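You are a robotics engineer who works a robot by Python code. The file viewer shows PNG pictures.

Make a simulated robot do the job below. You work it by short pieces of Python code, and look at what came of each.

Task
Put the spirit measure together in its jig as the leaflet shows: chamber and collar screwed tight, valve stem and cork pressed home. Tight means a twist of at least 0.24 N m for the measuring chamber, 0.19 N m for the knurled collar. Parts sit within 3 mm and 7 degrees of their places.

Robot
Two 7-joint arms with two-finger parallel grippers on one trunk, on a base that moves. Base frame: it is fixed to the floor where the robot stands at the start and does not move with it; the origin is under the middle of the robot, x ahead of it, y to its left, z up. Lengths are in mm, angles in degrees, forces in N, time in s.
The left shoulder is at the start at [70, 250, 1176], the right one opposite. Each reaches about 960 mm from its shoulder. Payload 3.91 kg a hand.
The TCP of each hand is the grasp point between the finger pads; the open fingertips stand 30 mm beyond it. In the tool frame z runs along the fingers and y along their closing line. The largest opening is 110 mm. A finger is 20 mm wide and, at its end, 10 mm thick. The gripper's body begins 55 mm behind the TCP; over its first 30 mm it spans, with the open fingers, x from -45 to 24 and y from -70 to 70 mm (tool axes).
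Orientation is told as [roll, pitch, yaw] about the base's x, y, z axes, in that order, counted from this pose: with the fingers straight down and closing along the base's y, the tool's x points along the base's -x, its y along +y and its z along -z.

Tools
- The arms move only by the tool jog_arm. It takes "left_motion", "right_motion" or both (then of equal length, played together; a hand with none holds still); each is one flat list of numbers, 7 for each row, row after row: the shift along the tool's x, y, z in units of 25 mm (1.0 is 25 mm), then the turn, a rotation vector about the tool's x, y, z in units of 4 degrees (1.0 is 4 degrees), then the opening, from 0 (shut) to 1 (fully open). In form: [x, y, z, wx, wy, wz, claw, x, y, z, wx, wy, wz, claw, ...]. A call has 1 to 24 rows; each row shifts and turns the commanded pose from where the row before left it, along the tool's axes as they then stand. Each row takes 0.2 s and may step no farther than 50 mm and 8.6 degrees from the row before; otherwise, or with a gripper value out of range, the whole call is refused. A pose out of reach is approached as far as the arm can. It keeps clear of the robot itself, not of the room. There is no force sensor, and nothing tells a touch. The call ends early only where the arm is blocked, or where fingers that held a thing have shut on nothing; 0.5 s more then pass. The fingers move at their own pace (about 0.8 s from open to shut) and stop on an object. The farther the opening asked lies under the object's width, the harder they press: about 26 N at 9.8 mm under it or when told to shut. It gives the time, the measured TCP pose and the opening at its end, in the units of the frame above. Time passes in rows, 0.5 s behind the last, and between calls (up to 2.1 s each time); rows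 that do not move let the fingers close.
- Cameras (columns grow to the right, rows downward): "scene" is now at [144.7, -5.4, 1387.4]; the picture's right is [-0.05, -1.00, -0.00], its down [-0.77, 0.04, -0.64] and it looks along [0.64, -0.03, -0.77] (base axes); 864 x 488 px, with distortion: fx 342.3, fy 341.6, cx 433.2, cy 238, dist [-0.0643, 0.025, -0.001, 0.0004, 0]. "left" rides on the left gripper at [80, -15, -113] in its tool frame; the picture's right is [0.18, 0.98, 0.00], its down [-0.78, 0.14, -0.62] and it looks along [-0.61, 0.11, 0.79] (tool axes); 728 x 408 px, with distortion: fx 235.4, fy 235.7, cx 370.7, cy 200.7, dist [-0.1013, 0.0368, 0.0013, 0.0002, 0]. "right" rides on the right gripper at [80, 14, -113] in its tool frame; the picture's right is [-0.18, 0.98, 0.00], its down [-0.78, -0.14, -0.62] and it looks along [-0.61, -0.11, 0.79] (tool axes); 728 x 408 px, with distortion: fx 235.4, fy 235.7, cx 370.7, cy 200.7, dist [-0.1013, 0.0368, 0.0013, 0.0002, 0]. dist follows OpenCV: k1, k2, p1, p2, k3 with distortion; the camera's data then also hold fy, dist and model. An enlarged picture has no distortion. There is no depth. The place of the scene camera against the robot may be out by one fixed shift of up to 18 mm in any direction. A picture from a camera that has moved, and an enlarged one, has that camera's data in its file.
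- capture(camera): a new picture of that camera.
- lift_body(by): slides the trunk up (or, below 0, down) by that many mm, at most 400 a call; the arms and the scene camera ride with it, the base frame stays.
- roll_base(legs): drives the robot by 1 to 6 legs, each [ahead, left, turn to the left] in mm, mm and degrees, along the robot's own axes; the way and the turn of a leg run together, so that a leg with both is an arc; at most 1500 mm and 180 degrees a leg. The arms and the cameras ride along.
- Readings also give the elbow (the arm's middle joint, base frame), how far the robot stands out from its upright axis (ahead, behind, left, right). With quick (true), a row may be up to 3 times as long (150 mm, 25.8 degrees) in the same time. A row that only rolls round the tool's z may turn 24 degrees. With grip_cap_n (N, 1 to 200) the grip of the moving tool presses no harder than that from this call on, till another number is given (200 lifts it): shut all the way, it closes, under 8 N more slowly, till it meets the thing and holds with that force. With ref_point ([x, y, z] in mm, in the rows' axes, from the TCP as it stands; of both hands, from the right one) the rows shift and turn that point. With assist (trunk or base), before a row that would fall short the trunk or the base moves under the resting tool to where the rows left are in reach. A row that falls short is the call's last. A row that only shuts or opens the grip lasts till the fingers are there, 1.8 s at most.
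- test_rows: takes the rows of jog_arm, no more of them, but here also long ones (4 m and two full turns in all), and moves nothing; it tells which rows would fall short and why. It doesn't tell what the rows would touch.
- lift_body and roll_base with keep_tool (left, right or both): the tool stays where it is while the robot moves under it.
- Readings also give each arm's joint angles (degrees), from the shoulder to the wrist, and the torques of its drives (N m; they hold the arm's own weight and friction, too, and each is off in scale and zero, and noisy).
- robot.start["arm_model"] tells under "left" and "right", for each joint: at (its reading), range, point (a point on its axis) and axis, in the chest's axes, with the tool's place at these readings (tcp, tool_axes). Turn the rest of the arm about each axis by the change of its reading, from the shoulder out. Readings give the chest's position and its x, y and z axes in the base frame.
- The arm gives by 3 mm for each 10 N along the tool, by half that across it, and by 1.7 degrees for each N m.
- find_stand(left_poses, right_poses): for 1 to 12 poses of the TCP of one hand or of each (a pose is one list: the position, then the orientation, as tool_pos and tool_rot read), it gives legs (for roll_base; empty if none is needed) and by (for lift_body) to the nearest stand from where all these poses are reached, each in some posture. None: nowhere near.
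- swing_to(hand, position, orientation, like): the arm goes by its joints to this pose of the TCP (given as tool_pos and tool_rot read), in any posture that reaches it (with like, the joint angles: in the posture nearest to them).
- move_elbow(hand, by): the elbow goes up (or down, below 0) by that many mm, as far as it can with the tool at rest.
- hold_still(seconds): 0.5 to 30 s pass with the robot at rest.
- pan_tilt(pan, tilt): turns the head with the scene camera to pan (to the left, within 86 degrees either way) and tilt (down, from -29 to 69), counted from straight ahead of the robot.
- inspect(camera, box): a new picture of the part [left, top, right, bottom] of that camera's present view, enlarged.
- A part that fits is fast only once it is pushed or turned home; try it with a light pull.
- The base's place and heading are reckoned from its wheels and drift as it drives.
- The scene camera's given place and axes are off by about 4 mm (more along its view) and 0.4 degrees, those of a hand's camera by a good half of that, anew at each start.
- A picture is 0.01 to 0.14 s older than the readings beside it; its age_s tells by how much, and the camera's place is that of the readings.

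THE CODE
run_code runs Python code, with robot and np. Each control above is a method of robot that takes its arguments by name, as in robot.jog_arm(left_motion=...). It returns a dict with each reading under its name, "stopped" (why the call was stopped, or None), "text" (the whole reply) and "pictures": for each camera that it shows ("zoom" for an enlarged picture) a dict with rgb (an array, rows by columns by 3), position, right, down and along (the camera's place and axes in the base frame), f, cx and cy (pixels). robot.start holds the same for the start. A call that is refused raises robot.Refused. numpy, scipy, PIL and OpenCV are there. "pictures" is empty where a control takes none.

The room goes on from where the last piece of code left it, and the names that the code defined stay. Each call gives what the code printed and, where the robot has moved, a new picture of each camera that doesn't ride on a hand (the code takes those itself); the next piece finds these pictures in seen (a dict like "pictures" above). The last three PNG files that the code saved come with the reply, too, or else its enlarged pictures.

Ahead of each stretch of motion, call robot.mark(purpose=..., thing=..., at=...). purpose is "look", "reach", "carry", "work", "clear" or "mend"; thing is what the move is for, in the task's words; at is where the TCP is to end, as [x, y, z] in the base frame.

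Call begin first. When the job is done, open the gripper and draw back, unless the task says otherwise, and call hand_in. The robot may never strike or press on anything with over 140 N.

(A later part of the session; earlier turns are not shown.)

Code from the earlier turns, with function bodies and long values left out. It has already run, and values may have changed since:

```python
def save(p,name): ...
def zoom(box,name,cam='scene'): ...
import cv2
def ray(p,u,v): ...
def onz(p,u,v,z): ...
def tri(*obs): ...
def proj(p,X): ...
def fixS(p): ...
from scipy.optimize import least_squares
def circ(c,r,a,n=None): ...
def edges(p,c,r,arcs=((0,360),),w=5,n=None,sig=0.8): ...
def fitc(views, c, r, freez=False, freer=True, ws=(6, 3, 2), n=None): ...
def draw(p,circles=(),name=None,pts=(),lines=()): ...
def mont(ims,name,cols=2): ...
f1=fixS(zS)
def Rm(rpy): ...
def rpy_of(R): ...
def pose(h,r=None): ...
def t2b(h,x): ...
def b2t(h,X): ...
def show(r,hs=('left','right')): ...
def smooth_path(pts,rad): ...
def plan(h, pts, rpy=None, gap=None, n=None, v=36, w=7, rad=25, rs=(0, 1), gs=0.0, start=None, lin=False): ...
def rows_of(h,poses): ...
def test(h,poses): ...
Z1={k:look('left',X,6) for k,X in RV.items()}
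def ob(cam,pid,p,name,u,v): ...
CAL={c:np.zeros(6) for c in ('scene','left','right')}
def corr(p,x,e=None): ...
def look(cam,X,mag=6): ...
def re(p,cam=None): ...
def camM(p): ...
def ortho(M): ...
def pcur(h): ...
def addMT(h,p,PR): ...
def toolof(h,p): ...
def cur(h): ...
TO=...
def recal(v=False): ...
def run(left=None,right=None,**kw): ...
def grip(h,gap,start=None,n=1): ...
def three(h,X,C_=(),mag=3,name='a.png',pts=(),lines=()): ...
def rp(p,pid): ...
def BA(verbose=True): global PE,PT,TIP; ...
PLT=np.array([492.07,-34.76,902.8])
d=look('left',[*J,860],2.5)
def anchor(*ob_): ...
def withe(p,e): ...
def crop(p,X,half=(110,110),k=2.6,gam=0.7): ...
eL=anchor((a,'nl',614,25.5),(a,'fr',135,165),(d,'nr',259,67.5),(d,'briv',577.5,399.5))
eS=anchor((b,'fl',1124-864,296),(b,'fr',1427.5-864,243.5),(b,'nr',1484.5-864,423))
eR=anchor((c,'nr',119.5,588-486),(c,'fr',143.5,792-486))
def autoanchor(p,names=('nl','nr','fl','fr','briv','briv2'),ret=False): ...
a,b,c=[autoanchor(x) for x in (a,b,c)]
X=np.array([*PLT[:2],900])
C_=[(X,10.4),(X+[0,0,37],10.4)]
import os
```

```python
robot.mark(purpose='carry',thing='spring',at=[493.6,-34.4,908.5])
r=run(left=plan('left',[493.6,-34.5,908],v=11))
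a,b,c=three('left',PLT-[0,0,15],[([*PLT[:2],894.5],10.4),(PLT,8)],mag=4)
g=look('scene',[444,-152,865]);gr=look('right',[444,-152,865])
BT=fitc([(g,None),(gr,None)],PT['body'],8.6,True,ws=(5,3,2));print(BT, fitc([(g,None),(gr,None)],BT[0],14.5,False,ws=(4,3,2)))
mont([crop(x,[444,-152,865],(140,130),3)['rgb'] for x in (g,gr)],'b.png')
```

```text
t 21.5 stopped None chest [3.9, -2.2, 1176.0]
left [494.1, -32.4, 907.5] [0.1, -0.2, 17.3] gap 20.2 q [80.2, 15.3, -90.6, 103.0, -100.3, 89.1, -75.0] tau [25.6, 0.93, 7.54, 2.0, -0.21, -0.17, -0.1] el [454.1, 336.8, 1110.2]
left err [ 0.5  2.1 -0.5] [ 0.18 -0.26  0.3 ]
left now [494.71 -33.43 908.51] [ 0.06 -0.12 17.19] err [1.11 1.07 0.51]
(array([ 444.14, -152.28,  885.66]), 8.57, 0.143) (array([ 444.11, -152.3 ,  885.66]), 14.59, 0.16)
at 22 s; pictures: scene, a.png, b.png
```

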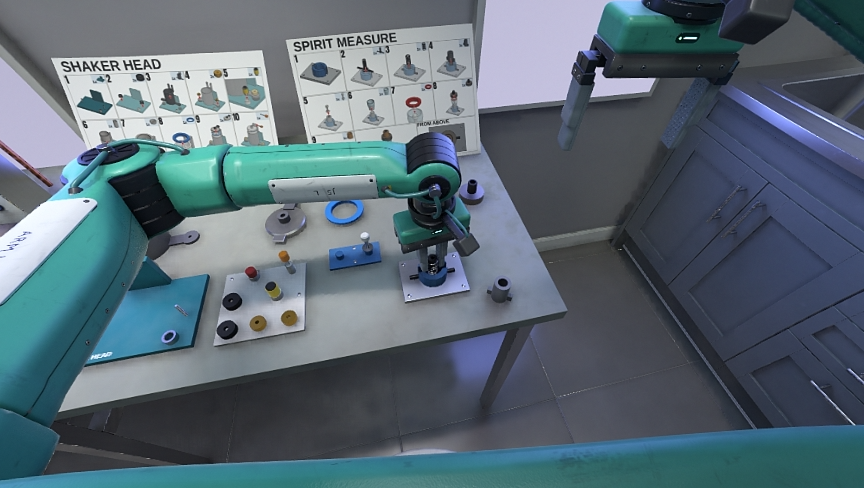

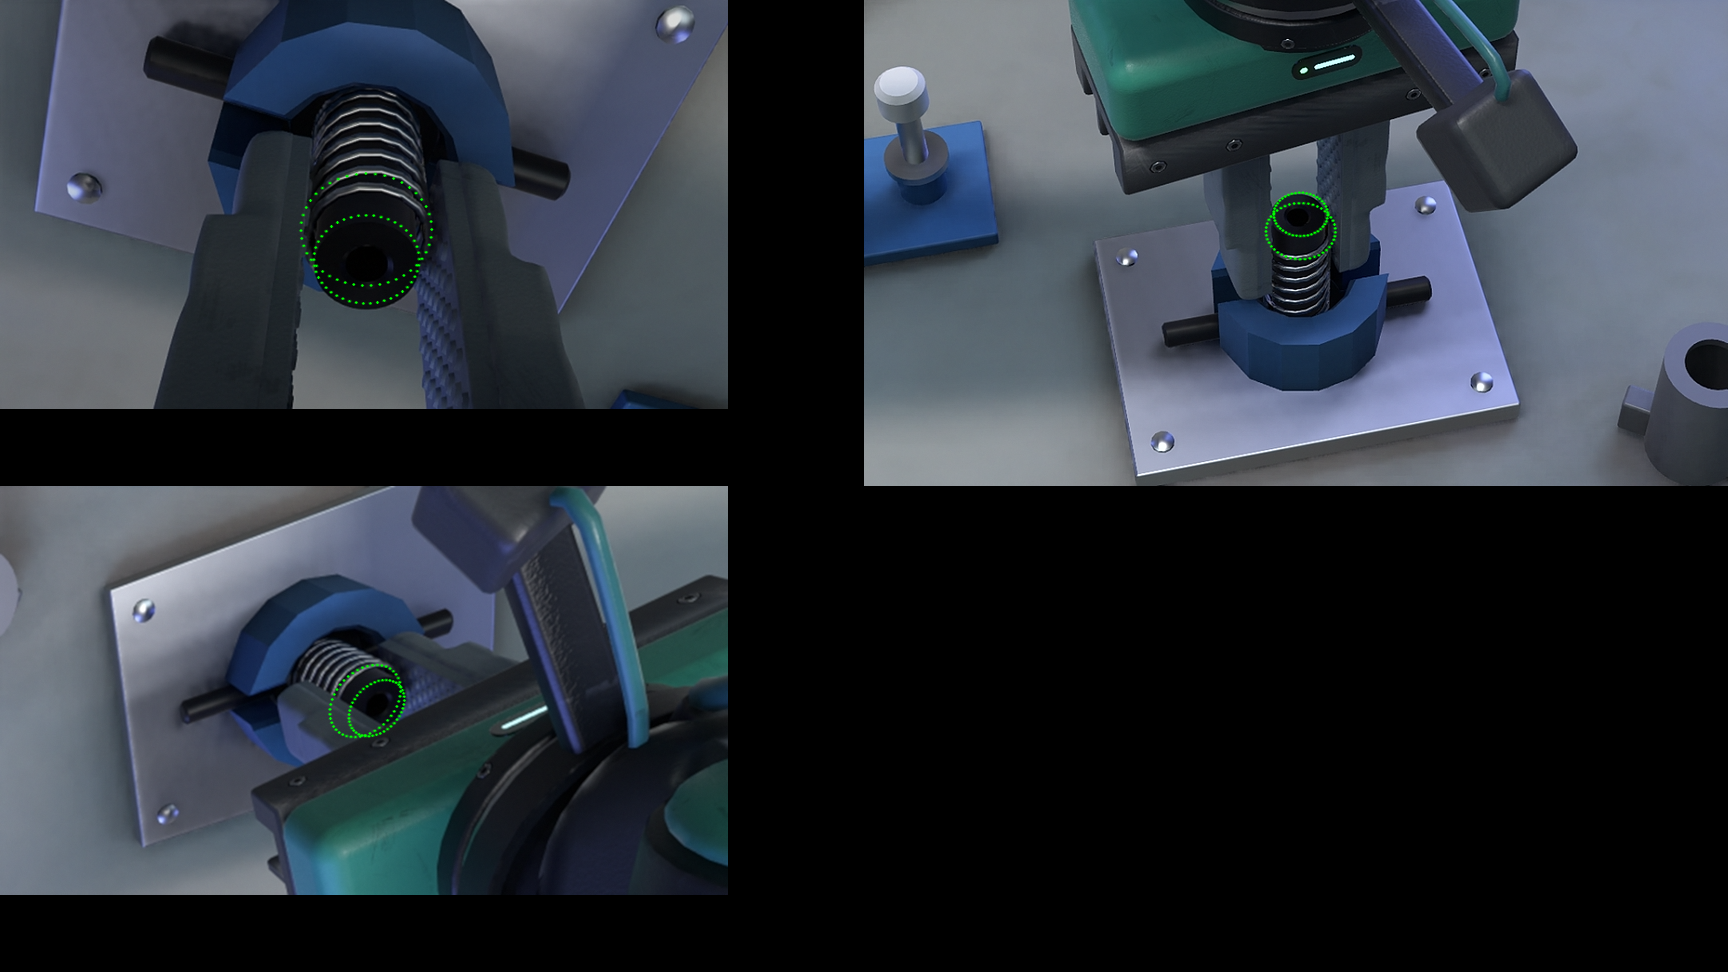

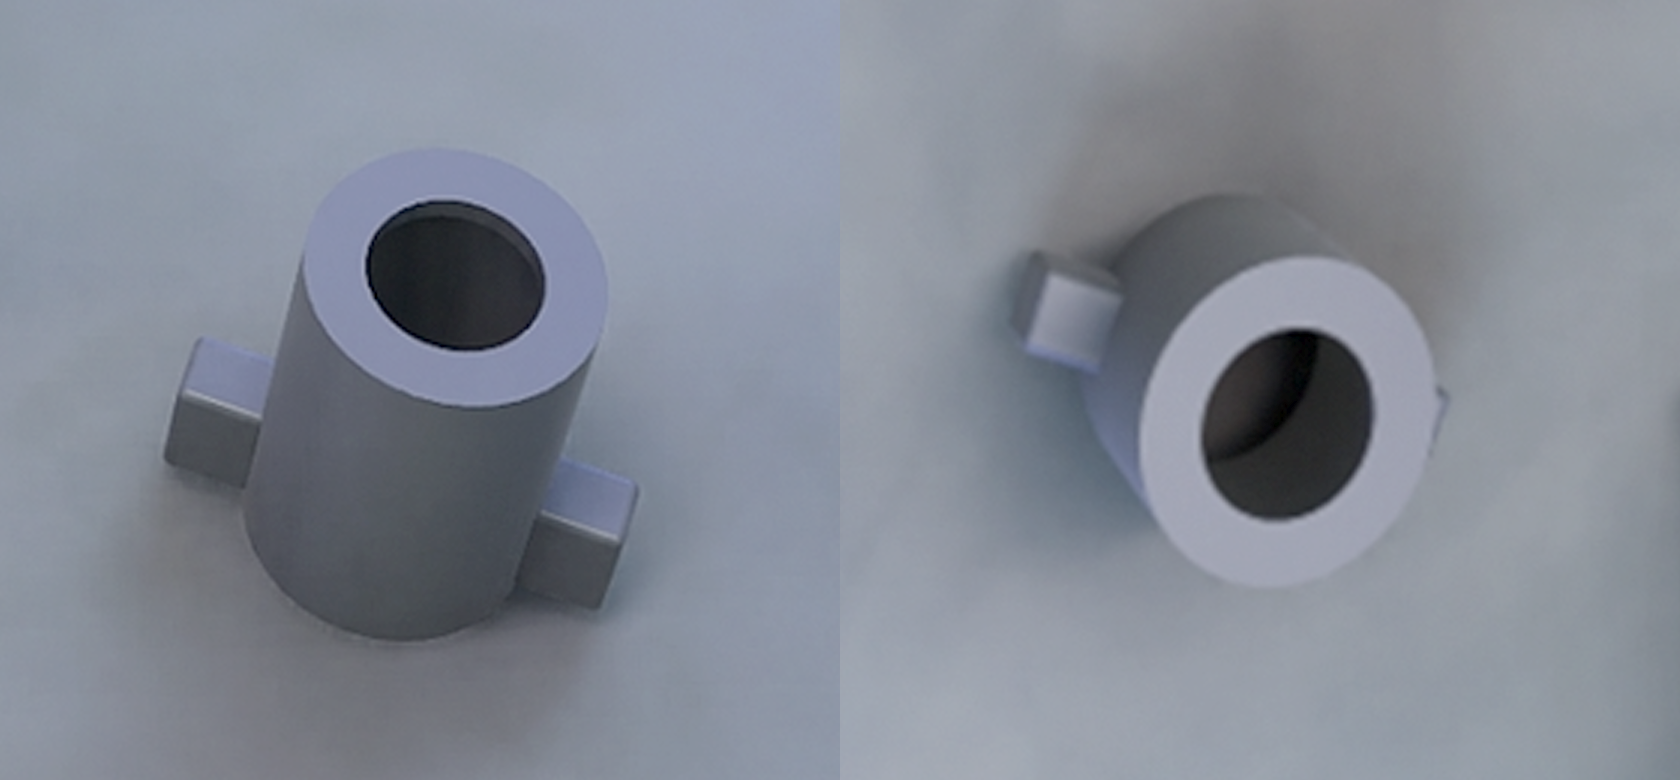

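```python
cg,cr=[crop(x,[444,-152,865],(140,130),3) for x in (g,gr)]
A_,e=tri((cg,622,541),(cr,1049-840,273));print(A_,e); A2,e=tri((cg,638,485),(cr,1026-840,349));print(A2,e)
B_=onz(cg,182,392,A_[2]);B2=onz(cg,202,338,A_[2]);A_=onz(cg,622,541,A_[2]);A2=onz(cg,638,485,A_[2])
print(A_,A2,B_,B2,(A_+A2+B_+B2)/4,np.degrees(np.arctan2(*(B_-A_)[1::-1])),np.degrees(np.arctan2(*(B2-A2)[1::-1])), tri((cg,599,608),(cr,1033-840,252)))
robot.mark(purpose='clear',thing='spring',at=[530,200,1005])
p0=grip('left',40)
p1=plan('left',[[493.6,-34.5,965],[530,200,1005]],[0,0,-15],v=36,rad=25,rs=(0.2,1),start=p0[-1])
r=run(left=p0+p1,grip_cap_n=200)
robot.mark(purpose='reach',thing='valve body',at=[444.1,-152.3,930])
p2=plan('right',[[444.1,-156,985],[444.1,-152.3,930]],[0,0,-50],gap=55,rad=50,rs=(0,0.9)); print(test('right',p2))
r=run(right=p2)
a,b,c=three('right',[444,-152,870],[(BT[0],14.6),([*BT[0][:2],839.7],14.6)],mag=4)
j1=look('scene',PLT-[0,0,15]);j2=look('left',PLT-[0,0,15],4);j3=look('right',PLT-[0,0,25],2.5)
mont([draw(x,[(PLT,8)]) for x in (j1,j2,j3)],'b.png')
```

```text
[ 431.2 -171.4  855.6] [0.3, 0.3]
[ 437.7 -174.4  855. ] [0.2, 0.2]
[ 431.34386068 -171.23885846  855.6       ] [ 437.54514982 -174.12713059  855.6       ] [ 450.68432512 -130.44397582  855.6       ] [ 456.87631671 -133.46944529  855.6       ] [ 444.11241308 -152.31985254  855.6       ] 64.63481651228908 64.57070817299585 (array([ 431. , -171.5,  842.5]), [0.3, 0.3])
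t 24.6 stopped None chest [4.9, 0.1, 1175.2]
left [529.6, 200.1, 1003.3] [-0.1, 0.0, -14.7] gap 40.2 q [86.6, 46.9, -82.6, 113.0, -90.3, 95.2, -128.9] tau [25.23, 1.64, 8.84, 0.88, -0.27, 0.06, -0.07] el [358.7, 531.0, 1160.1]
left err [-0.4  0.1 -1.7] [-0.1   0.03  0.3 ]
left now [ 529.93  200.49 1004.03] [ -0.12   0.03 -14.84] err [-0.07  0.49 -0.97]
every row is in reach
t 27.9 stopped None chest [4.0, -0.0, 1175.2]
right [443.2, -152.6, 932.5] [0.0, 0.2, -49.9] gap 54.7 q [85.5, 44.3, -93.8, 126.0, -96.7, 86.1, -48.1] tau [23.66, 0.21, 10.73, 2.34, -0.11, 0.51, 0.02] el [366.7, -515.1, 1149.3]
right err [-0.9 -0.3  2.5] [0.15 0.13 0.1 ]
right now [ 443.03 -151.86  933.19] [-4.000e-02  2.600e-01 -4.995e+01] err [-1.07  0.44  3.19]
at 28 s; pictures: scene, a.png, b.png
```

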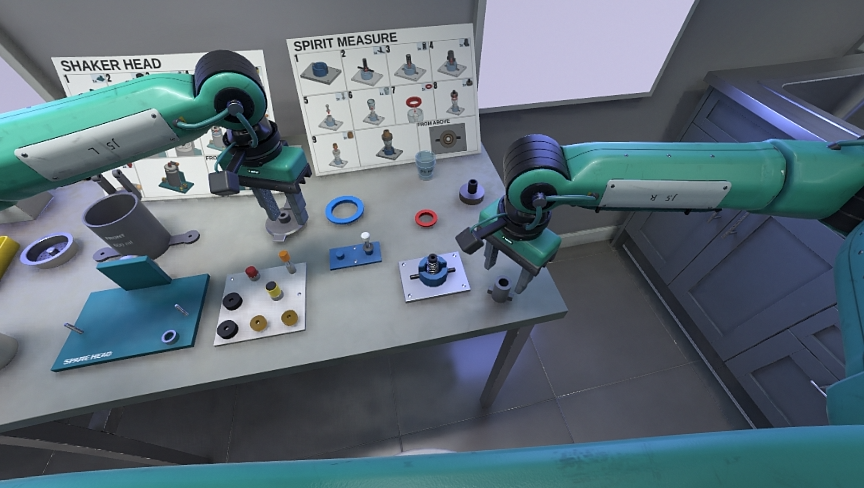

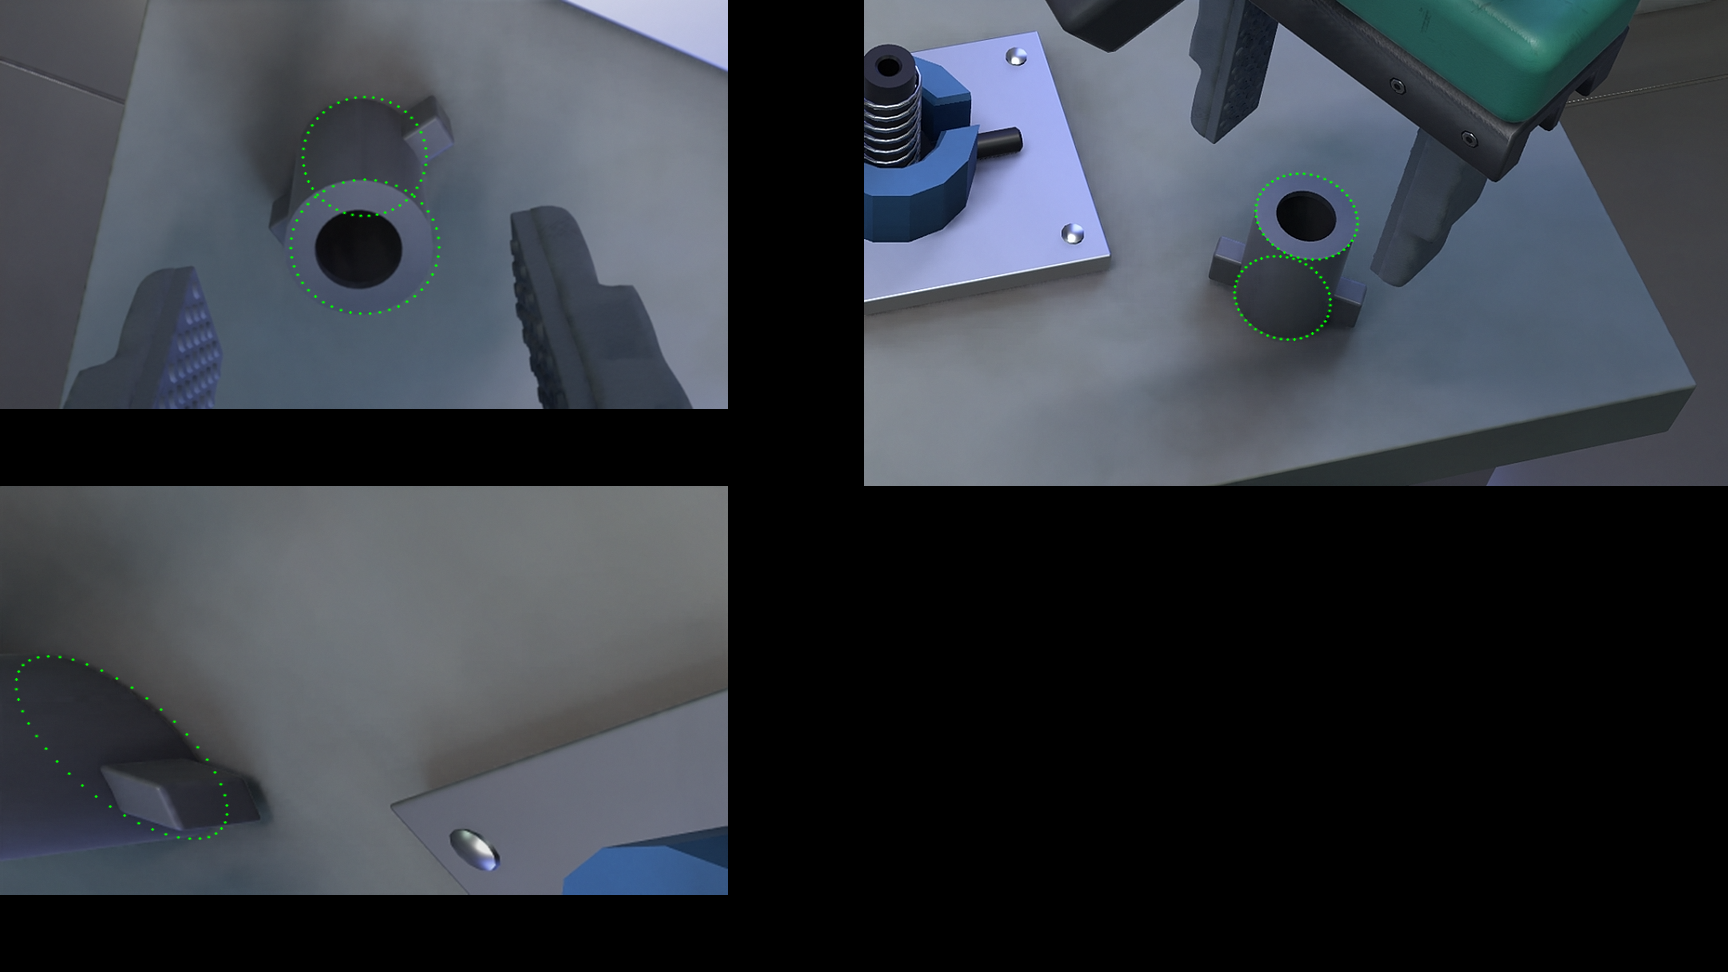

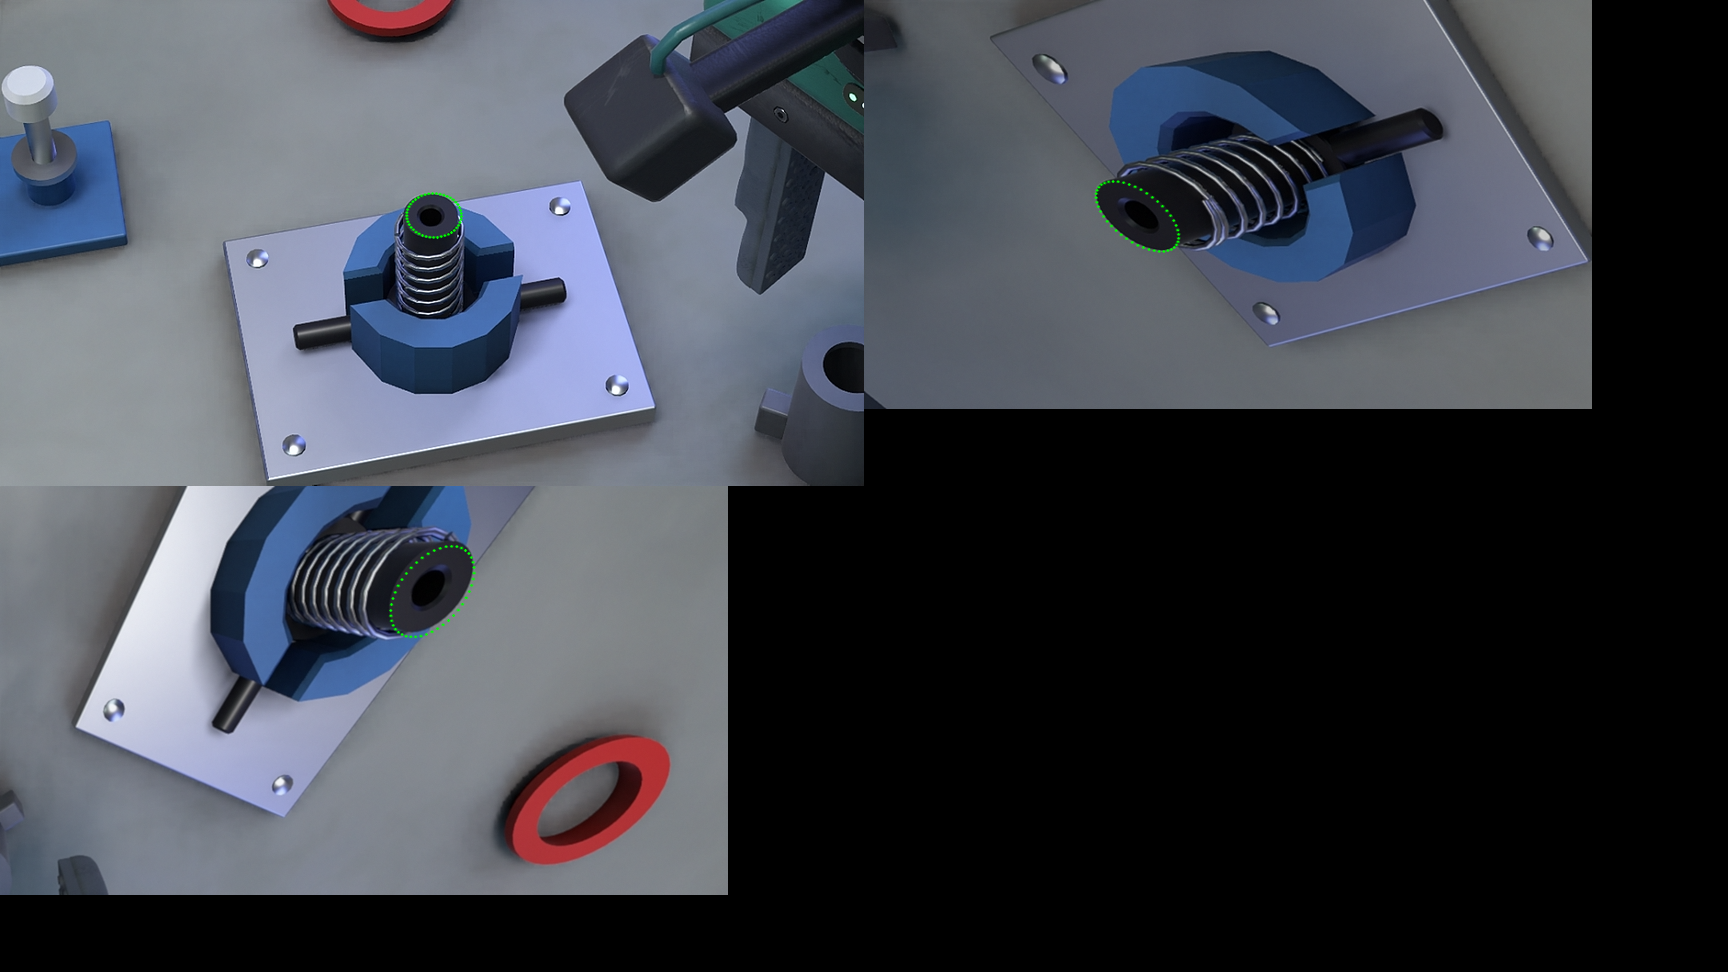

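```python
ob('right',10,a,'body',358.5,249);ob('right',10,j3,'nr',113.5,710-486);ob('right',10,j3,'fr',282,784.5-486);ob('right',10,j3,'seal',589,803-486)
for k,q in {'nr':(1050,68),'fl':(1540,238),'fr':(1267,313.5)}.items(): ob('left',10,j2,k,q[0]-864,q[1])
for k,q in {'nl':(294,445),'nr':(617.5,385),'fl':(257.5,258.5),'fr':(560,206)}.items(): ob('scene',10,j1,k,*q)
for p,cam in ((j1,'scene'),(j2,'left'),(j3,'right')):
    cc,rr,m=fitc([(p,None)],PLT+[-.4,.7,0],8,freer=False,ws=(6,3,2));print(cam,cc,m); ob(cam,10,p,'pl3',*proj(p,cc)[0])
TO+=[('right',a['_raw'],None,1,-27.4,193,267),('right',a['_raw'],None,-1,-27.4,222,354),('right',a['_raw'],None,1,27.4,511,214)]
recal(True);print(PE['right',10].round(2),PE['left',10].round(2))
Bc=PT['body']
robot.mark(purpose='reach',thing='valve body',at=[Bc[0],Bc[1],896])
p1=plan('right',[Bc[0]+.5,Bc[1]-0.3,894.5],[0,0,-50],v=14)
r=run(right=p1+grip('right',0,p1[-1]))
a,b,c=three('right',[444,-152,870],[(Bc,14.6),([*Bc[:2],839.7],14.6)],mag=4)
```

```text
scene [491.98 -33.76 902.8 ] 0.06
left [491.76 -34.37 902.8 ] 0.043
right [490.97 -34.36 902.8 ] 0.051
rms 0.44 tip [ 9.77 29.77  0.9 ] []
scene [-2.14  0.23  3.37  0.04  0.15 -0.03]
left [-0.39 -0.55  2.59  0.14  0.   -0.04]
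right [ 0.9  -1.06 -2.29 -0.26 -0.23  0.05]
body [ 443.88 -152.51  885.81]
briv [531.98 113.41 846.2 ]
briv2 [565.68 118.67 846.2 ]
cfl [526.06  30.86 847.15]
cfr [544.58 -86.68 847.67]
coltop [ 706.58 -134.5   885.5 ]
fl [518.07  20.03 848.53]
fr [533.85 -78.76 848.52]
nl [448.94   9.1  848.53]
nr [464.7  -89.74 848.52]
pl2 [463.43 147.56 893.91]
pl3 [491.77 -33.94 903.11]
pl_top [456.29  87.42 894.05]
seal [636.25 -27.58 850.23]
stemtop [552.86  88.38 899.86]
wriv [462.91 209.55 846.42]
jig [491.39 -34.84 848.53]
[ 0.48  0.32  0.16  0.01 -0.04 -0.01] [ 0.05 -0.11 -0.16 -0.   -0.02  0.01]
t 30.1 stopped None chest [4.0, -0.1, 1175.3]
right [444.0, -153.4, 894.8] [0.0, 0.1, -49.9] gap 28.4 q [81.9, 44.0, -96.0, 124.9, -101.7, 83.7, -48.2] tau [22.63, 1.24, 9.93, 2.97, -0.09, 0.45, 0.0] el [369.2, -513.1, 1130.5]
right err [-0.38 -0.59  0.3 ] [0.08 0.06 0.1 ]
right now [ 442.61 -151.96  896.38] [ 4.000e-02  7.000e-02 -4.991e+01] err [-1.77  0.85  1.88]
at 30 s; pictures: scene, a.png
```

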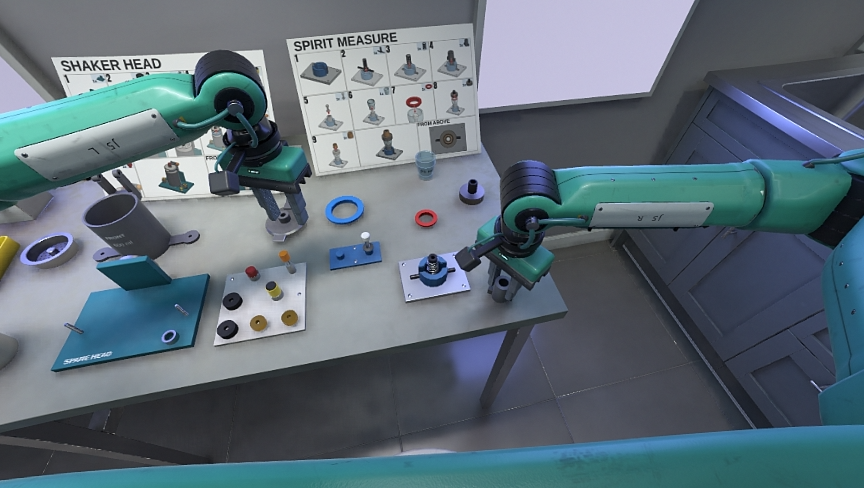

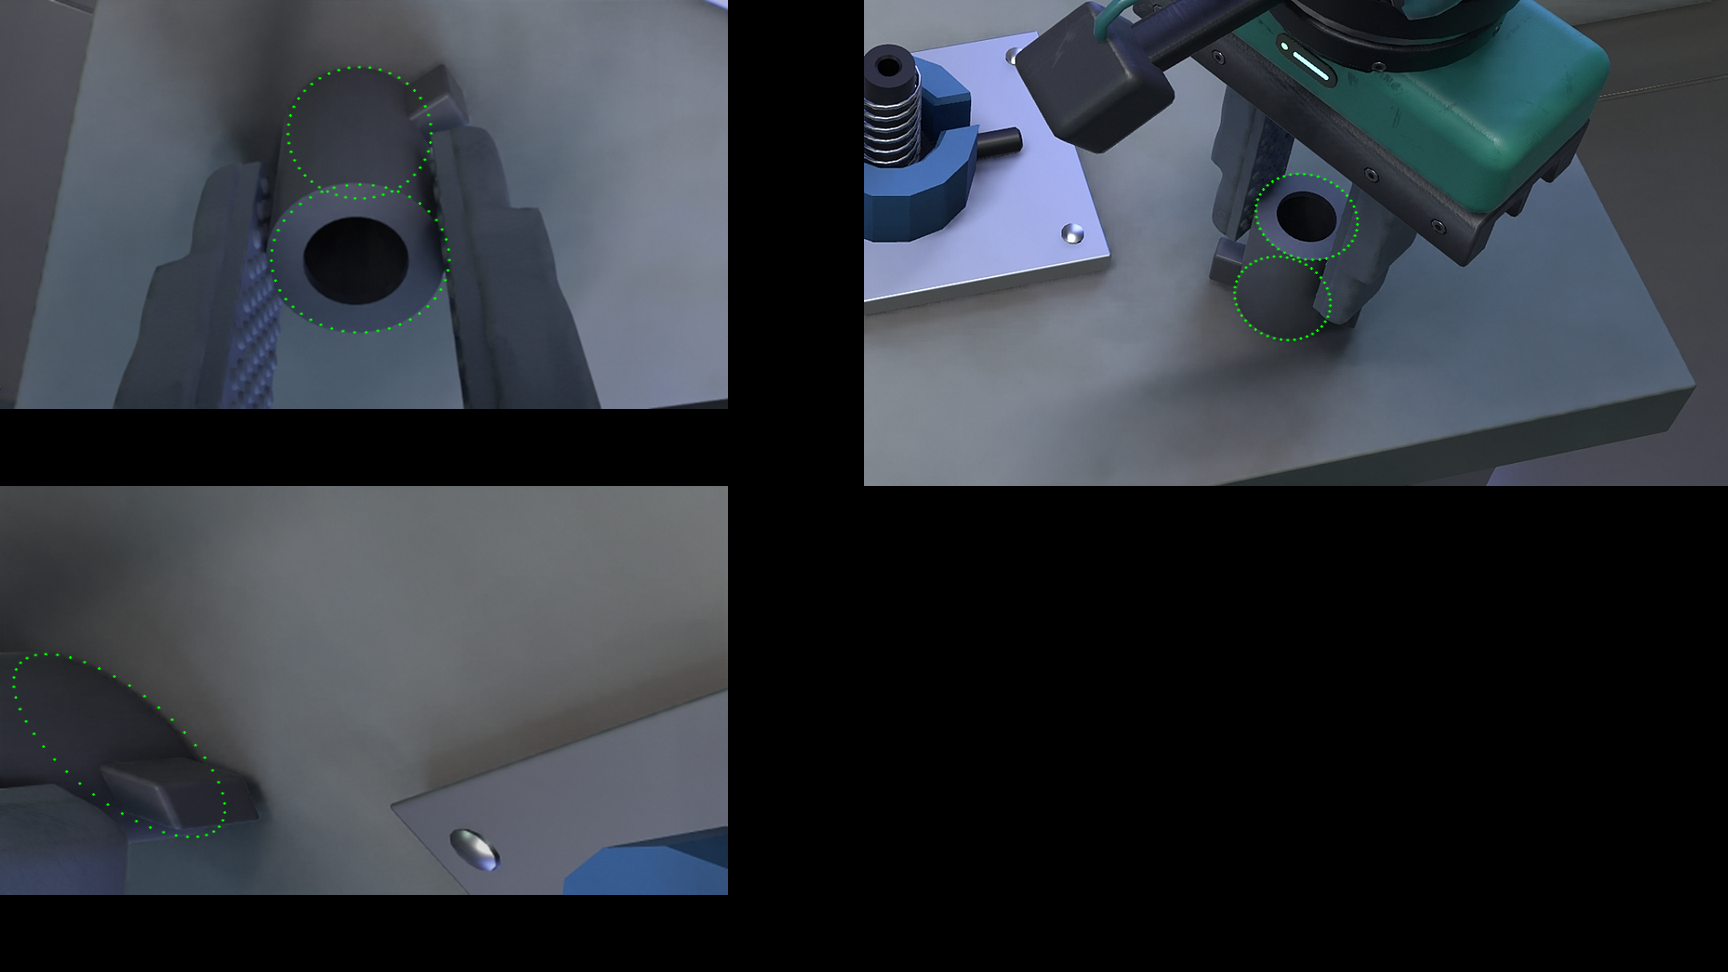

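```python
J=np.array([491.4,-34.8]);PLT=PT['pl3'].copy()
robot.mark(purpose='carry',thing='valve body',at=[491.7,-34.2,964])
r=run(right=plan('right',[[446,-149,975],[492,-34.5,975],[492,-34.5,962]],[0,0,-15.5],v=28,rad=35,rs=(0.1,0.92)))
a,b,c=three('right',PLT+[0,0,10],mag=3,name='b.png')
a,b,c=[autoanchor(x) for x in (a,b,c)]
X=np.array([*PLT[:2],907])
C_=[(X,14.6),(X+[0,0,46],14.6),(X+[0,0,46],8.6)]
mont([draw(crop(x,X+[0,0,20],(120,120),2.4),C_) for x in (a,b,c)],'a.png',3)
```

```text
t 32.7 stopped None chest [4.9, 1.2, 1175.8]
right [491.0, -35.1, 964.4] [0.0, -0.1, -15.6] gap 28.4 q [88.6, 25.4, -91.4, 111.4, -92.3, 88.4, -78.4] tau [27.06, 0.67, 12.06, 1.95, -0.15, 0.47, -0.02] el [438.8, -401.2, 1167.6]
right err [-1.  -0.6  2.4] [-0.03 -0.1  -0.1 ]
right now [490.66 -34.8  963.39] [  0.09  -0.09 -15.55] err [-1.34 -0.3   1.39]
['nr', 'fl'] right pose err [ 0.11  0.19  0.28  0.01 -0.    0.01] res 0.3
['nr', 'fl', 'fr'] scene pose err [-0.05 -0.08 -0.   -0.01  0.   -0.  ] res 0.5
['fr'] left pose err [ 0.08  0.08 -0.06  0.01 -0.01  0.01] res 0.0
at 33 s; pictures: scene, b.png, a.png
```

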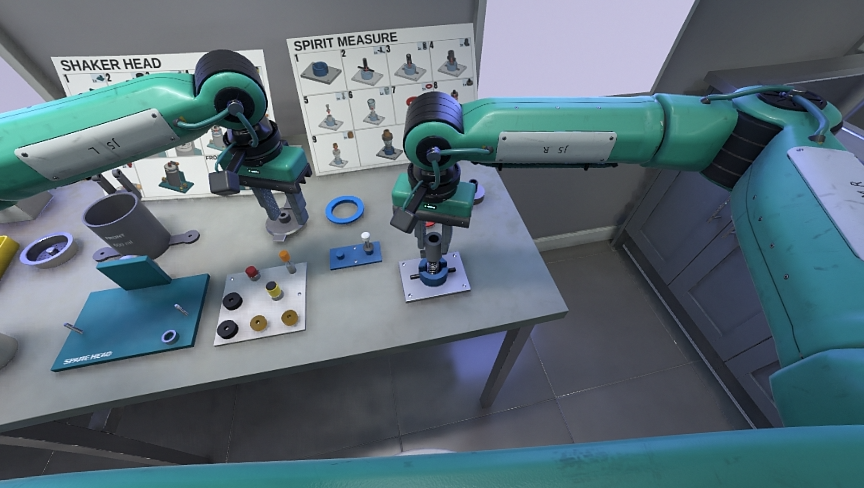

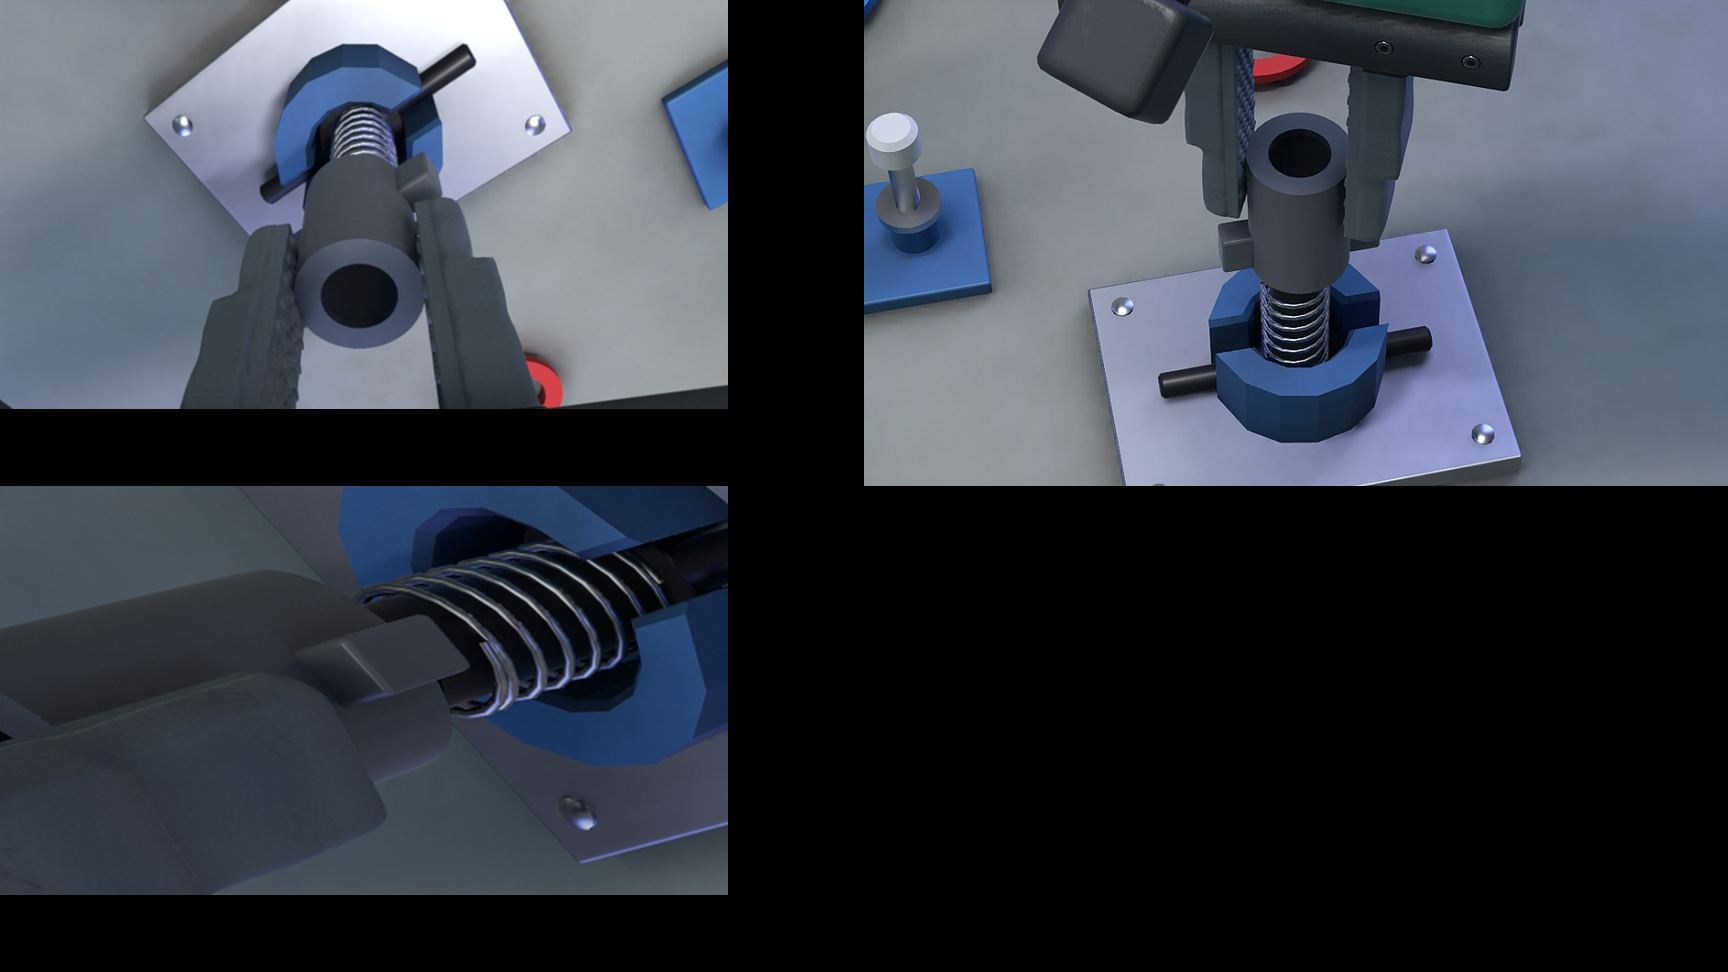

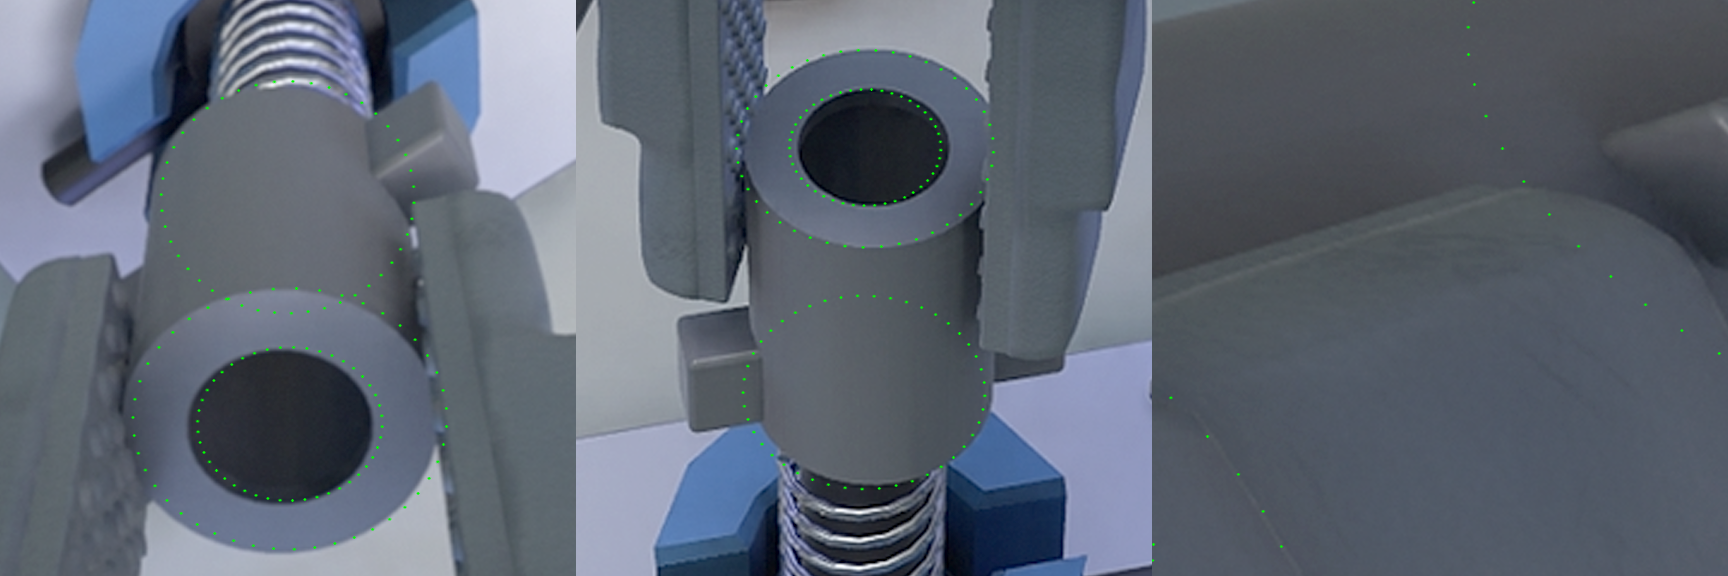

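```python
print(fitc([(a,None),(b,None)],X+[0,-.9,46],8.6,True,ws=(4,3,2)))
robot.mark(purpose='carry',thing='valve body',at=[491.7,-34.2,912])
r=run(right=plan('right',[492,-34.2,923],v=10))
def chk(h,X,C_,mag=3,half=120,ctr=None,omag=3):
    o='right' if h=='left' else 'left'
    v=[look(h,X,mag),look('scene',X),look(o,X,omag)]; v=[autoanchor(x) for x in v]
    mont([draw(crop(x,X,(half,half),288/half),C_) for x in v],'a.png',3); return v
X=np.array([*PLT[:2],868.5])
a,b,c=chk('right',X+[0,0,20],[(X,14.6),(X+[0,0,46],14.6),(X+[0,0,46],8.6)],half=150)
```

```text
(array([491.62, -34.86, 953.2 ]), 8.62, 0.043)
t 34.4 stopped None chest [4.0, 0.6, 1174.9]
right [492.5, -34.6, 926.8] [-0.1, 0.0, -15.7] gap 28.4 q [85.5, 24.9, -93.7, 110.1, -95.9, 86.2, -78.9] tau [24.59, -1.36, 9.99, 0.8, -0.81, -0.16, 0.05] el [441.4, -399.8, 1147.1]
right err [ 0.5 -0.4  3.8] [-0.1   0.03 -0.2 ]
right now [491.62 -32.84 926.78] [ -0.13   0.02 -15.66] err [-0.38  1.36  3.78]
['nr', 'fl'] right pose err [ 0.42 -0.85  0.14 -0.05 -0.01  0.02] res 0.3
['nl', 'nr', 'fr'] scene pose err [-0.11 -0.03 -0.02 -0.01  0.01  0.  ] res 0.8
['nl', 'nr', 'fl', 'fr'] left pose err [ 0.98  0.59 -0.42  0.06 -0.11  0.07] res 0.4
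at 34 s; pictures: scene, a.png
```

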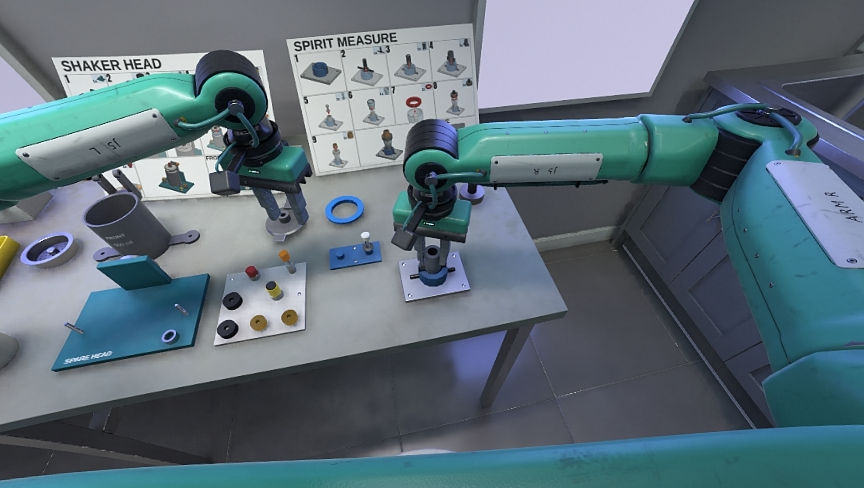

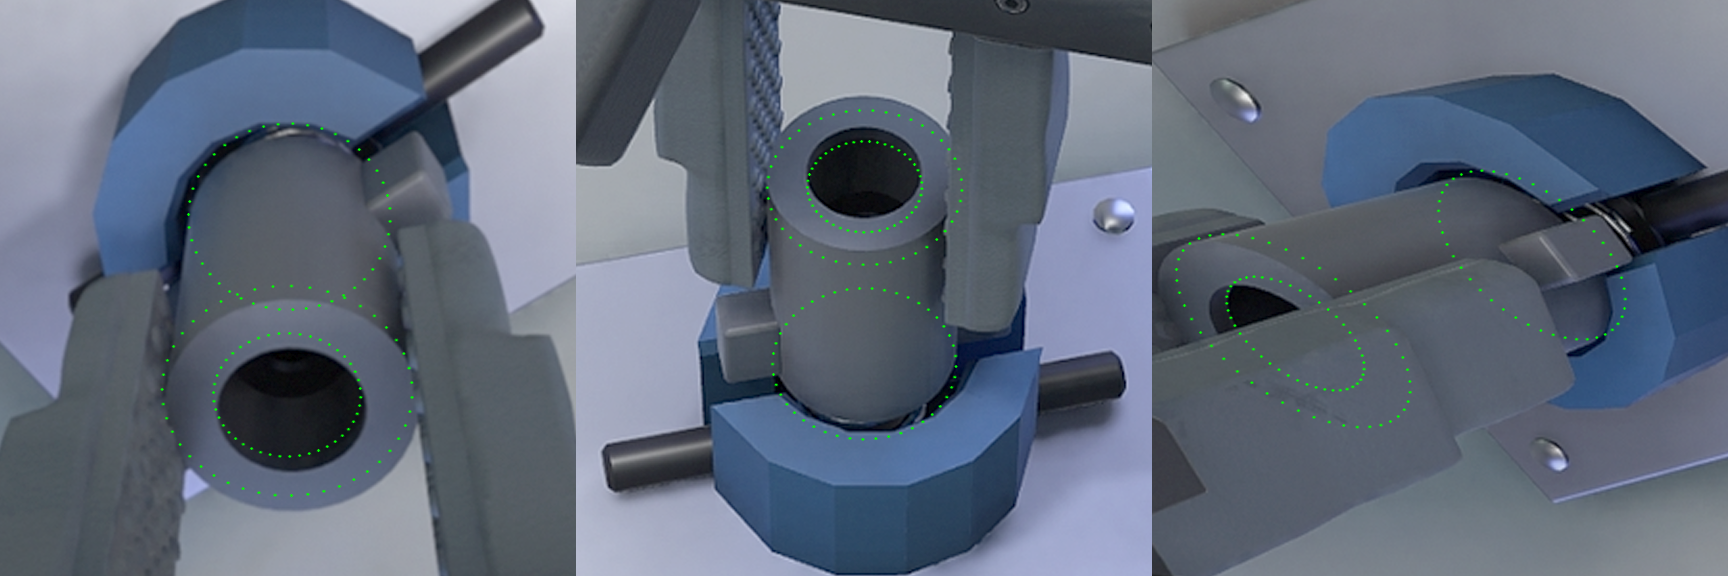

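```python
bt=fitc([(a,None),(b,None)],X+[0.5,0,49],8.6,True,ws=(7,4,3,2));print(bt)
v=[look('right',[*J,874],6),look('scene',[*J,874]),look('left',[*J,872],6)]
eR=autoanchor(dict(withe(a,np.zeros(6))),ret=True);eL=autoanchor(withe(c,np.zeros(6)),ret=True)
v=[withe(v[0],eR),autoanchor(v[1]),withe(v[2],eL)]
cs=[crop(v[0],[*J,874],(215,170),2),crop(v[1],[*J,874],(107,85),4),crop(v[2],[*J,872],(286,200),1.5)]
e0=crop(corr(f1,CAL['scene'],PE['scene',0]),[*J,868],(107,85),4)
mont([x['rgb'] for x in cs]+[draw(e0,[([*J,873.5],17),([*J,848.4],15)])],'a.png')
e1=crop(corr(Z1['ring'],CAL['left'],PE['left',1]),[*J,866],(170,150),3)
draw(e1,[([*J,873.5],17),([*J,848.4],15)],'b.png')
```

```text
(array([492.75, -33.82, 916.6 ]), 8.58, 0.054)
['nr', 'fl'] right pose err [ 0.42 -0.85  0.14 -0.05 -0.01  0.02] res 0.3
['nl', 'nr', 'fl', 'fr'] left pose err [ 0.98  0.59 -0.42  0.06 -0.11  0.07] res 0.4
['nl', 'nr', 'fr'] scene pose err [-0.11 -0.02 -0.02 -0.    0.01  0.  ] res 0.7
at 34 s; pictures: a.png, b.png
```

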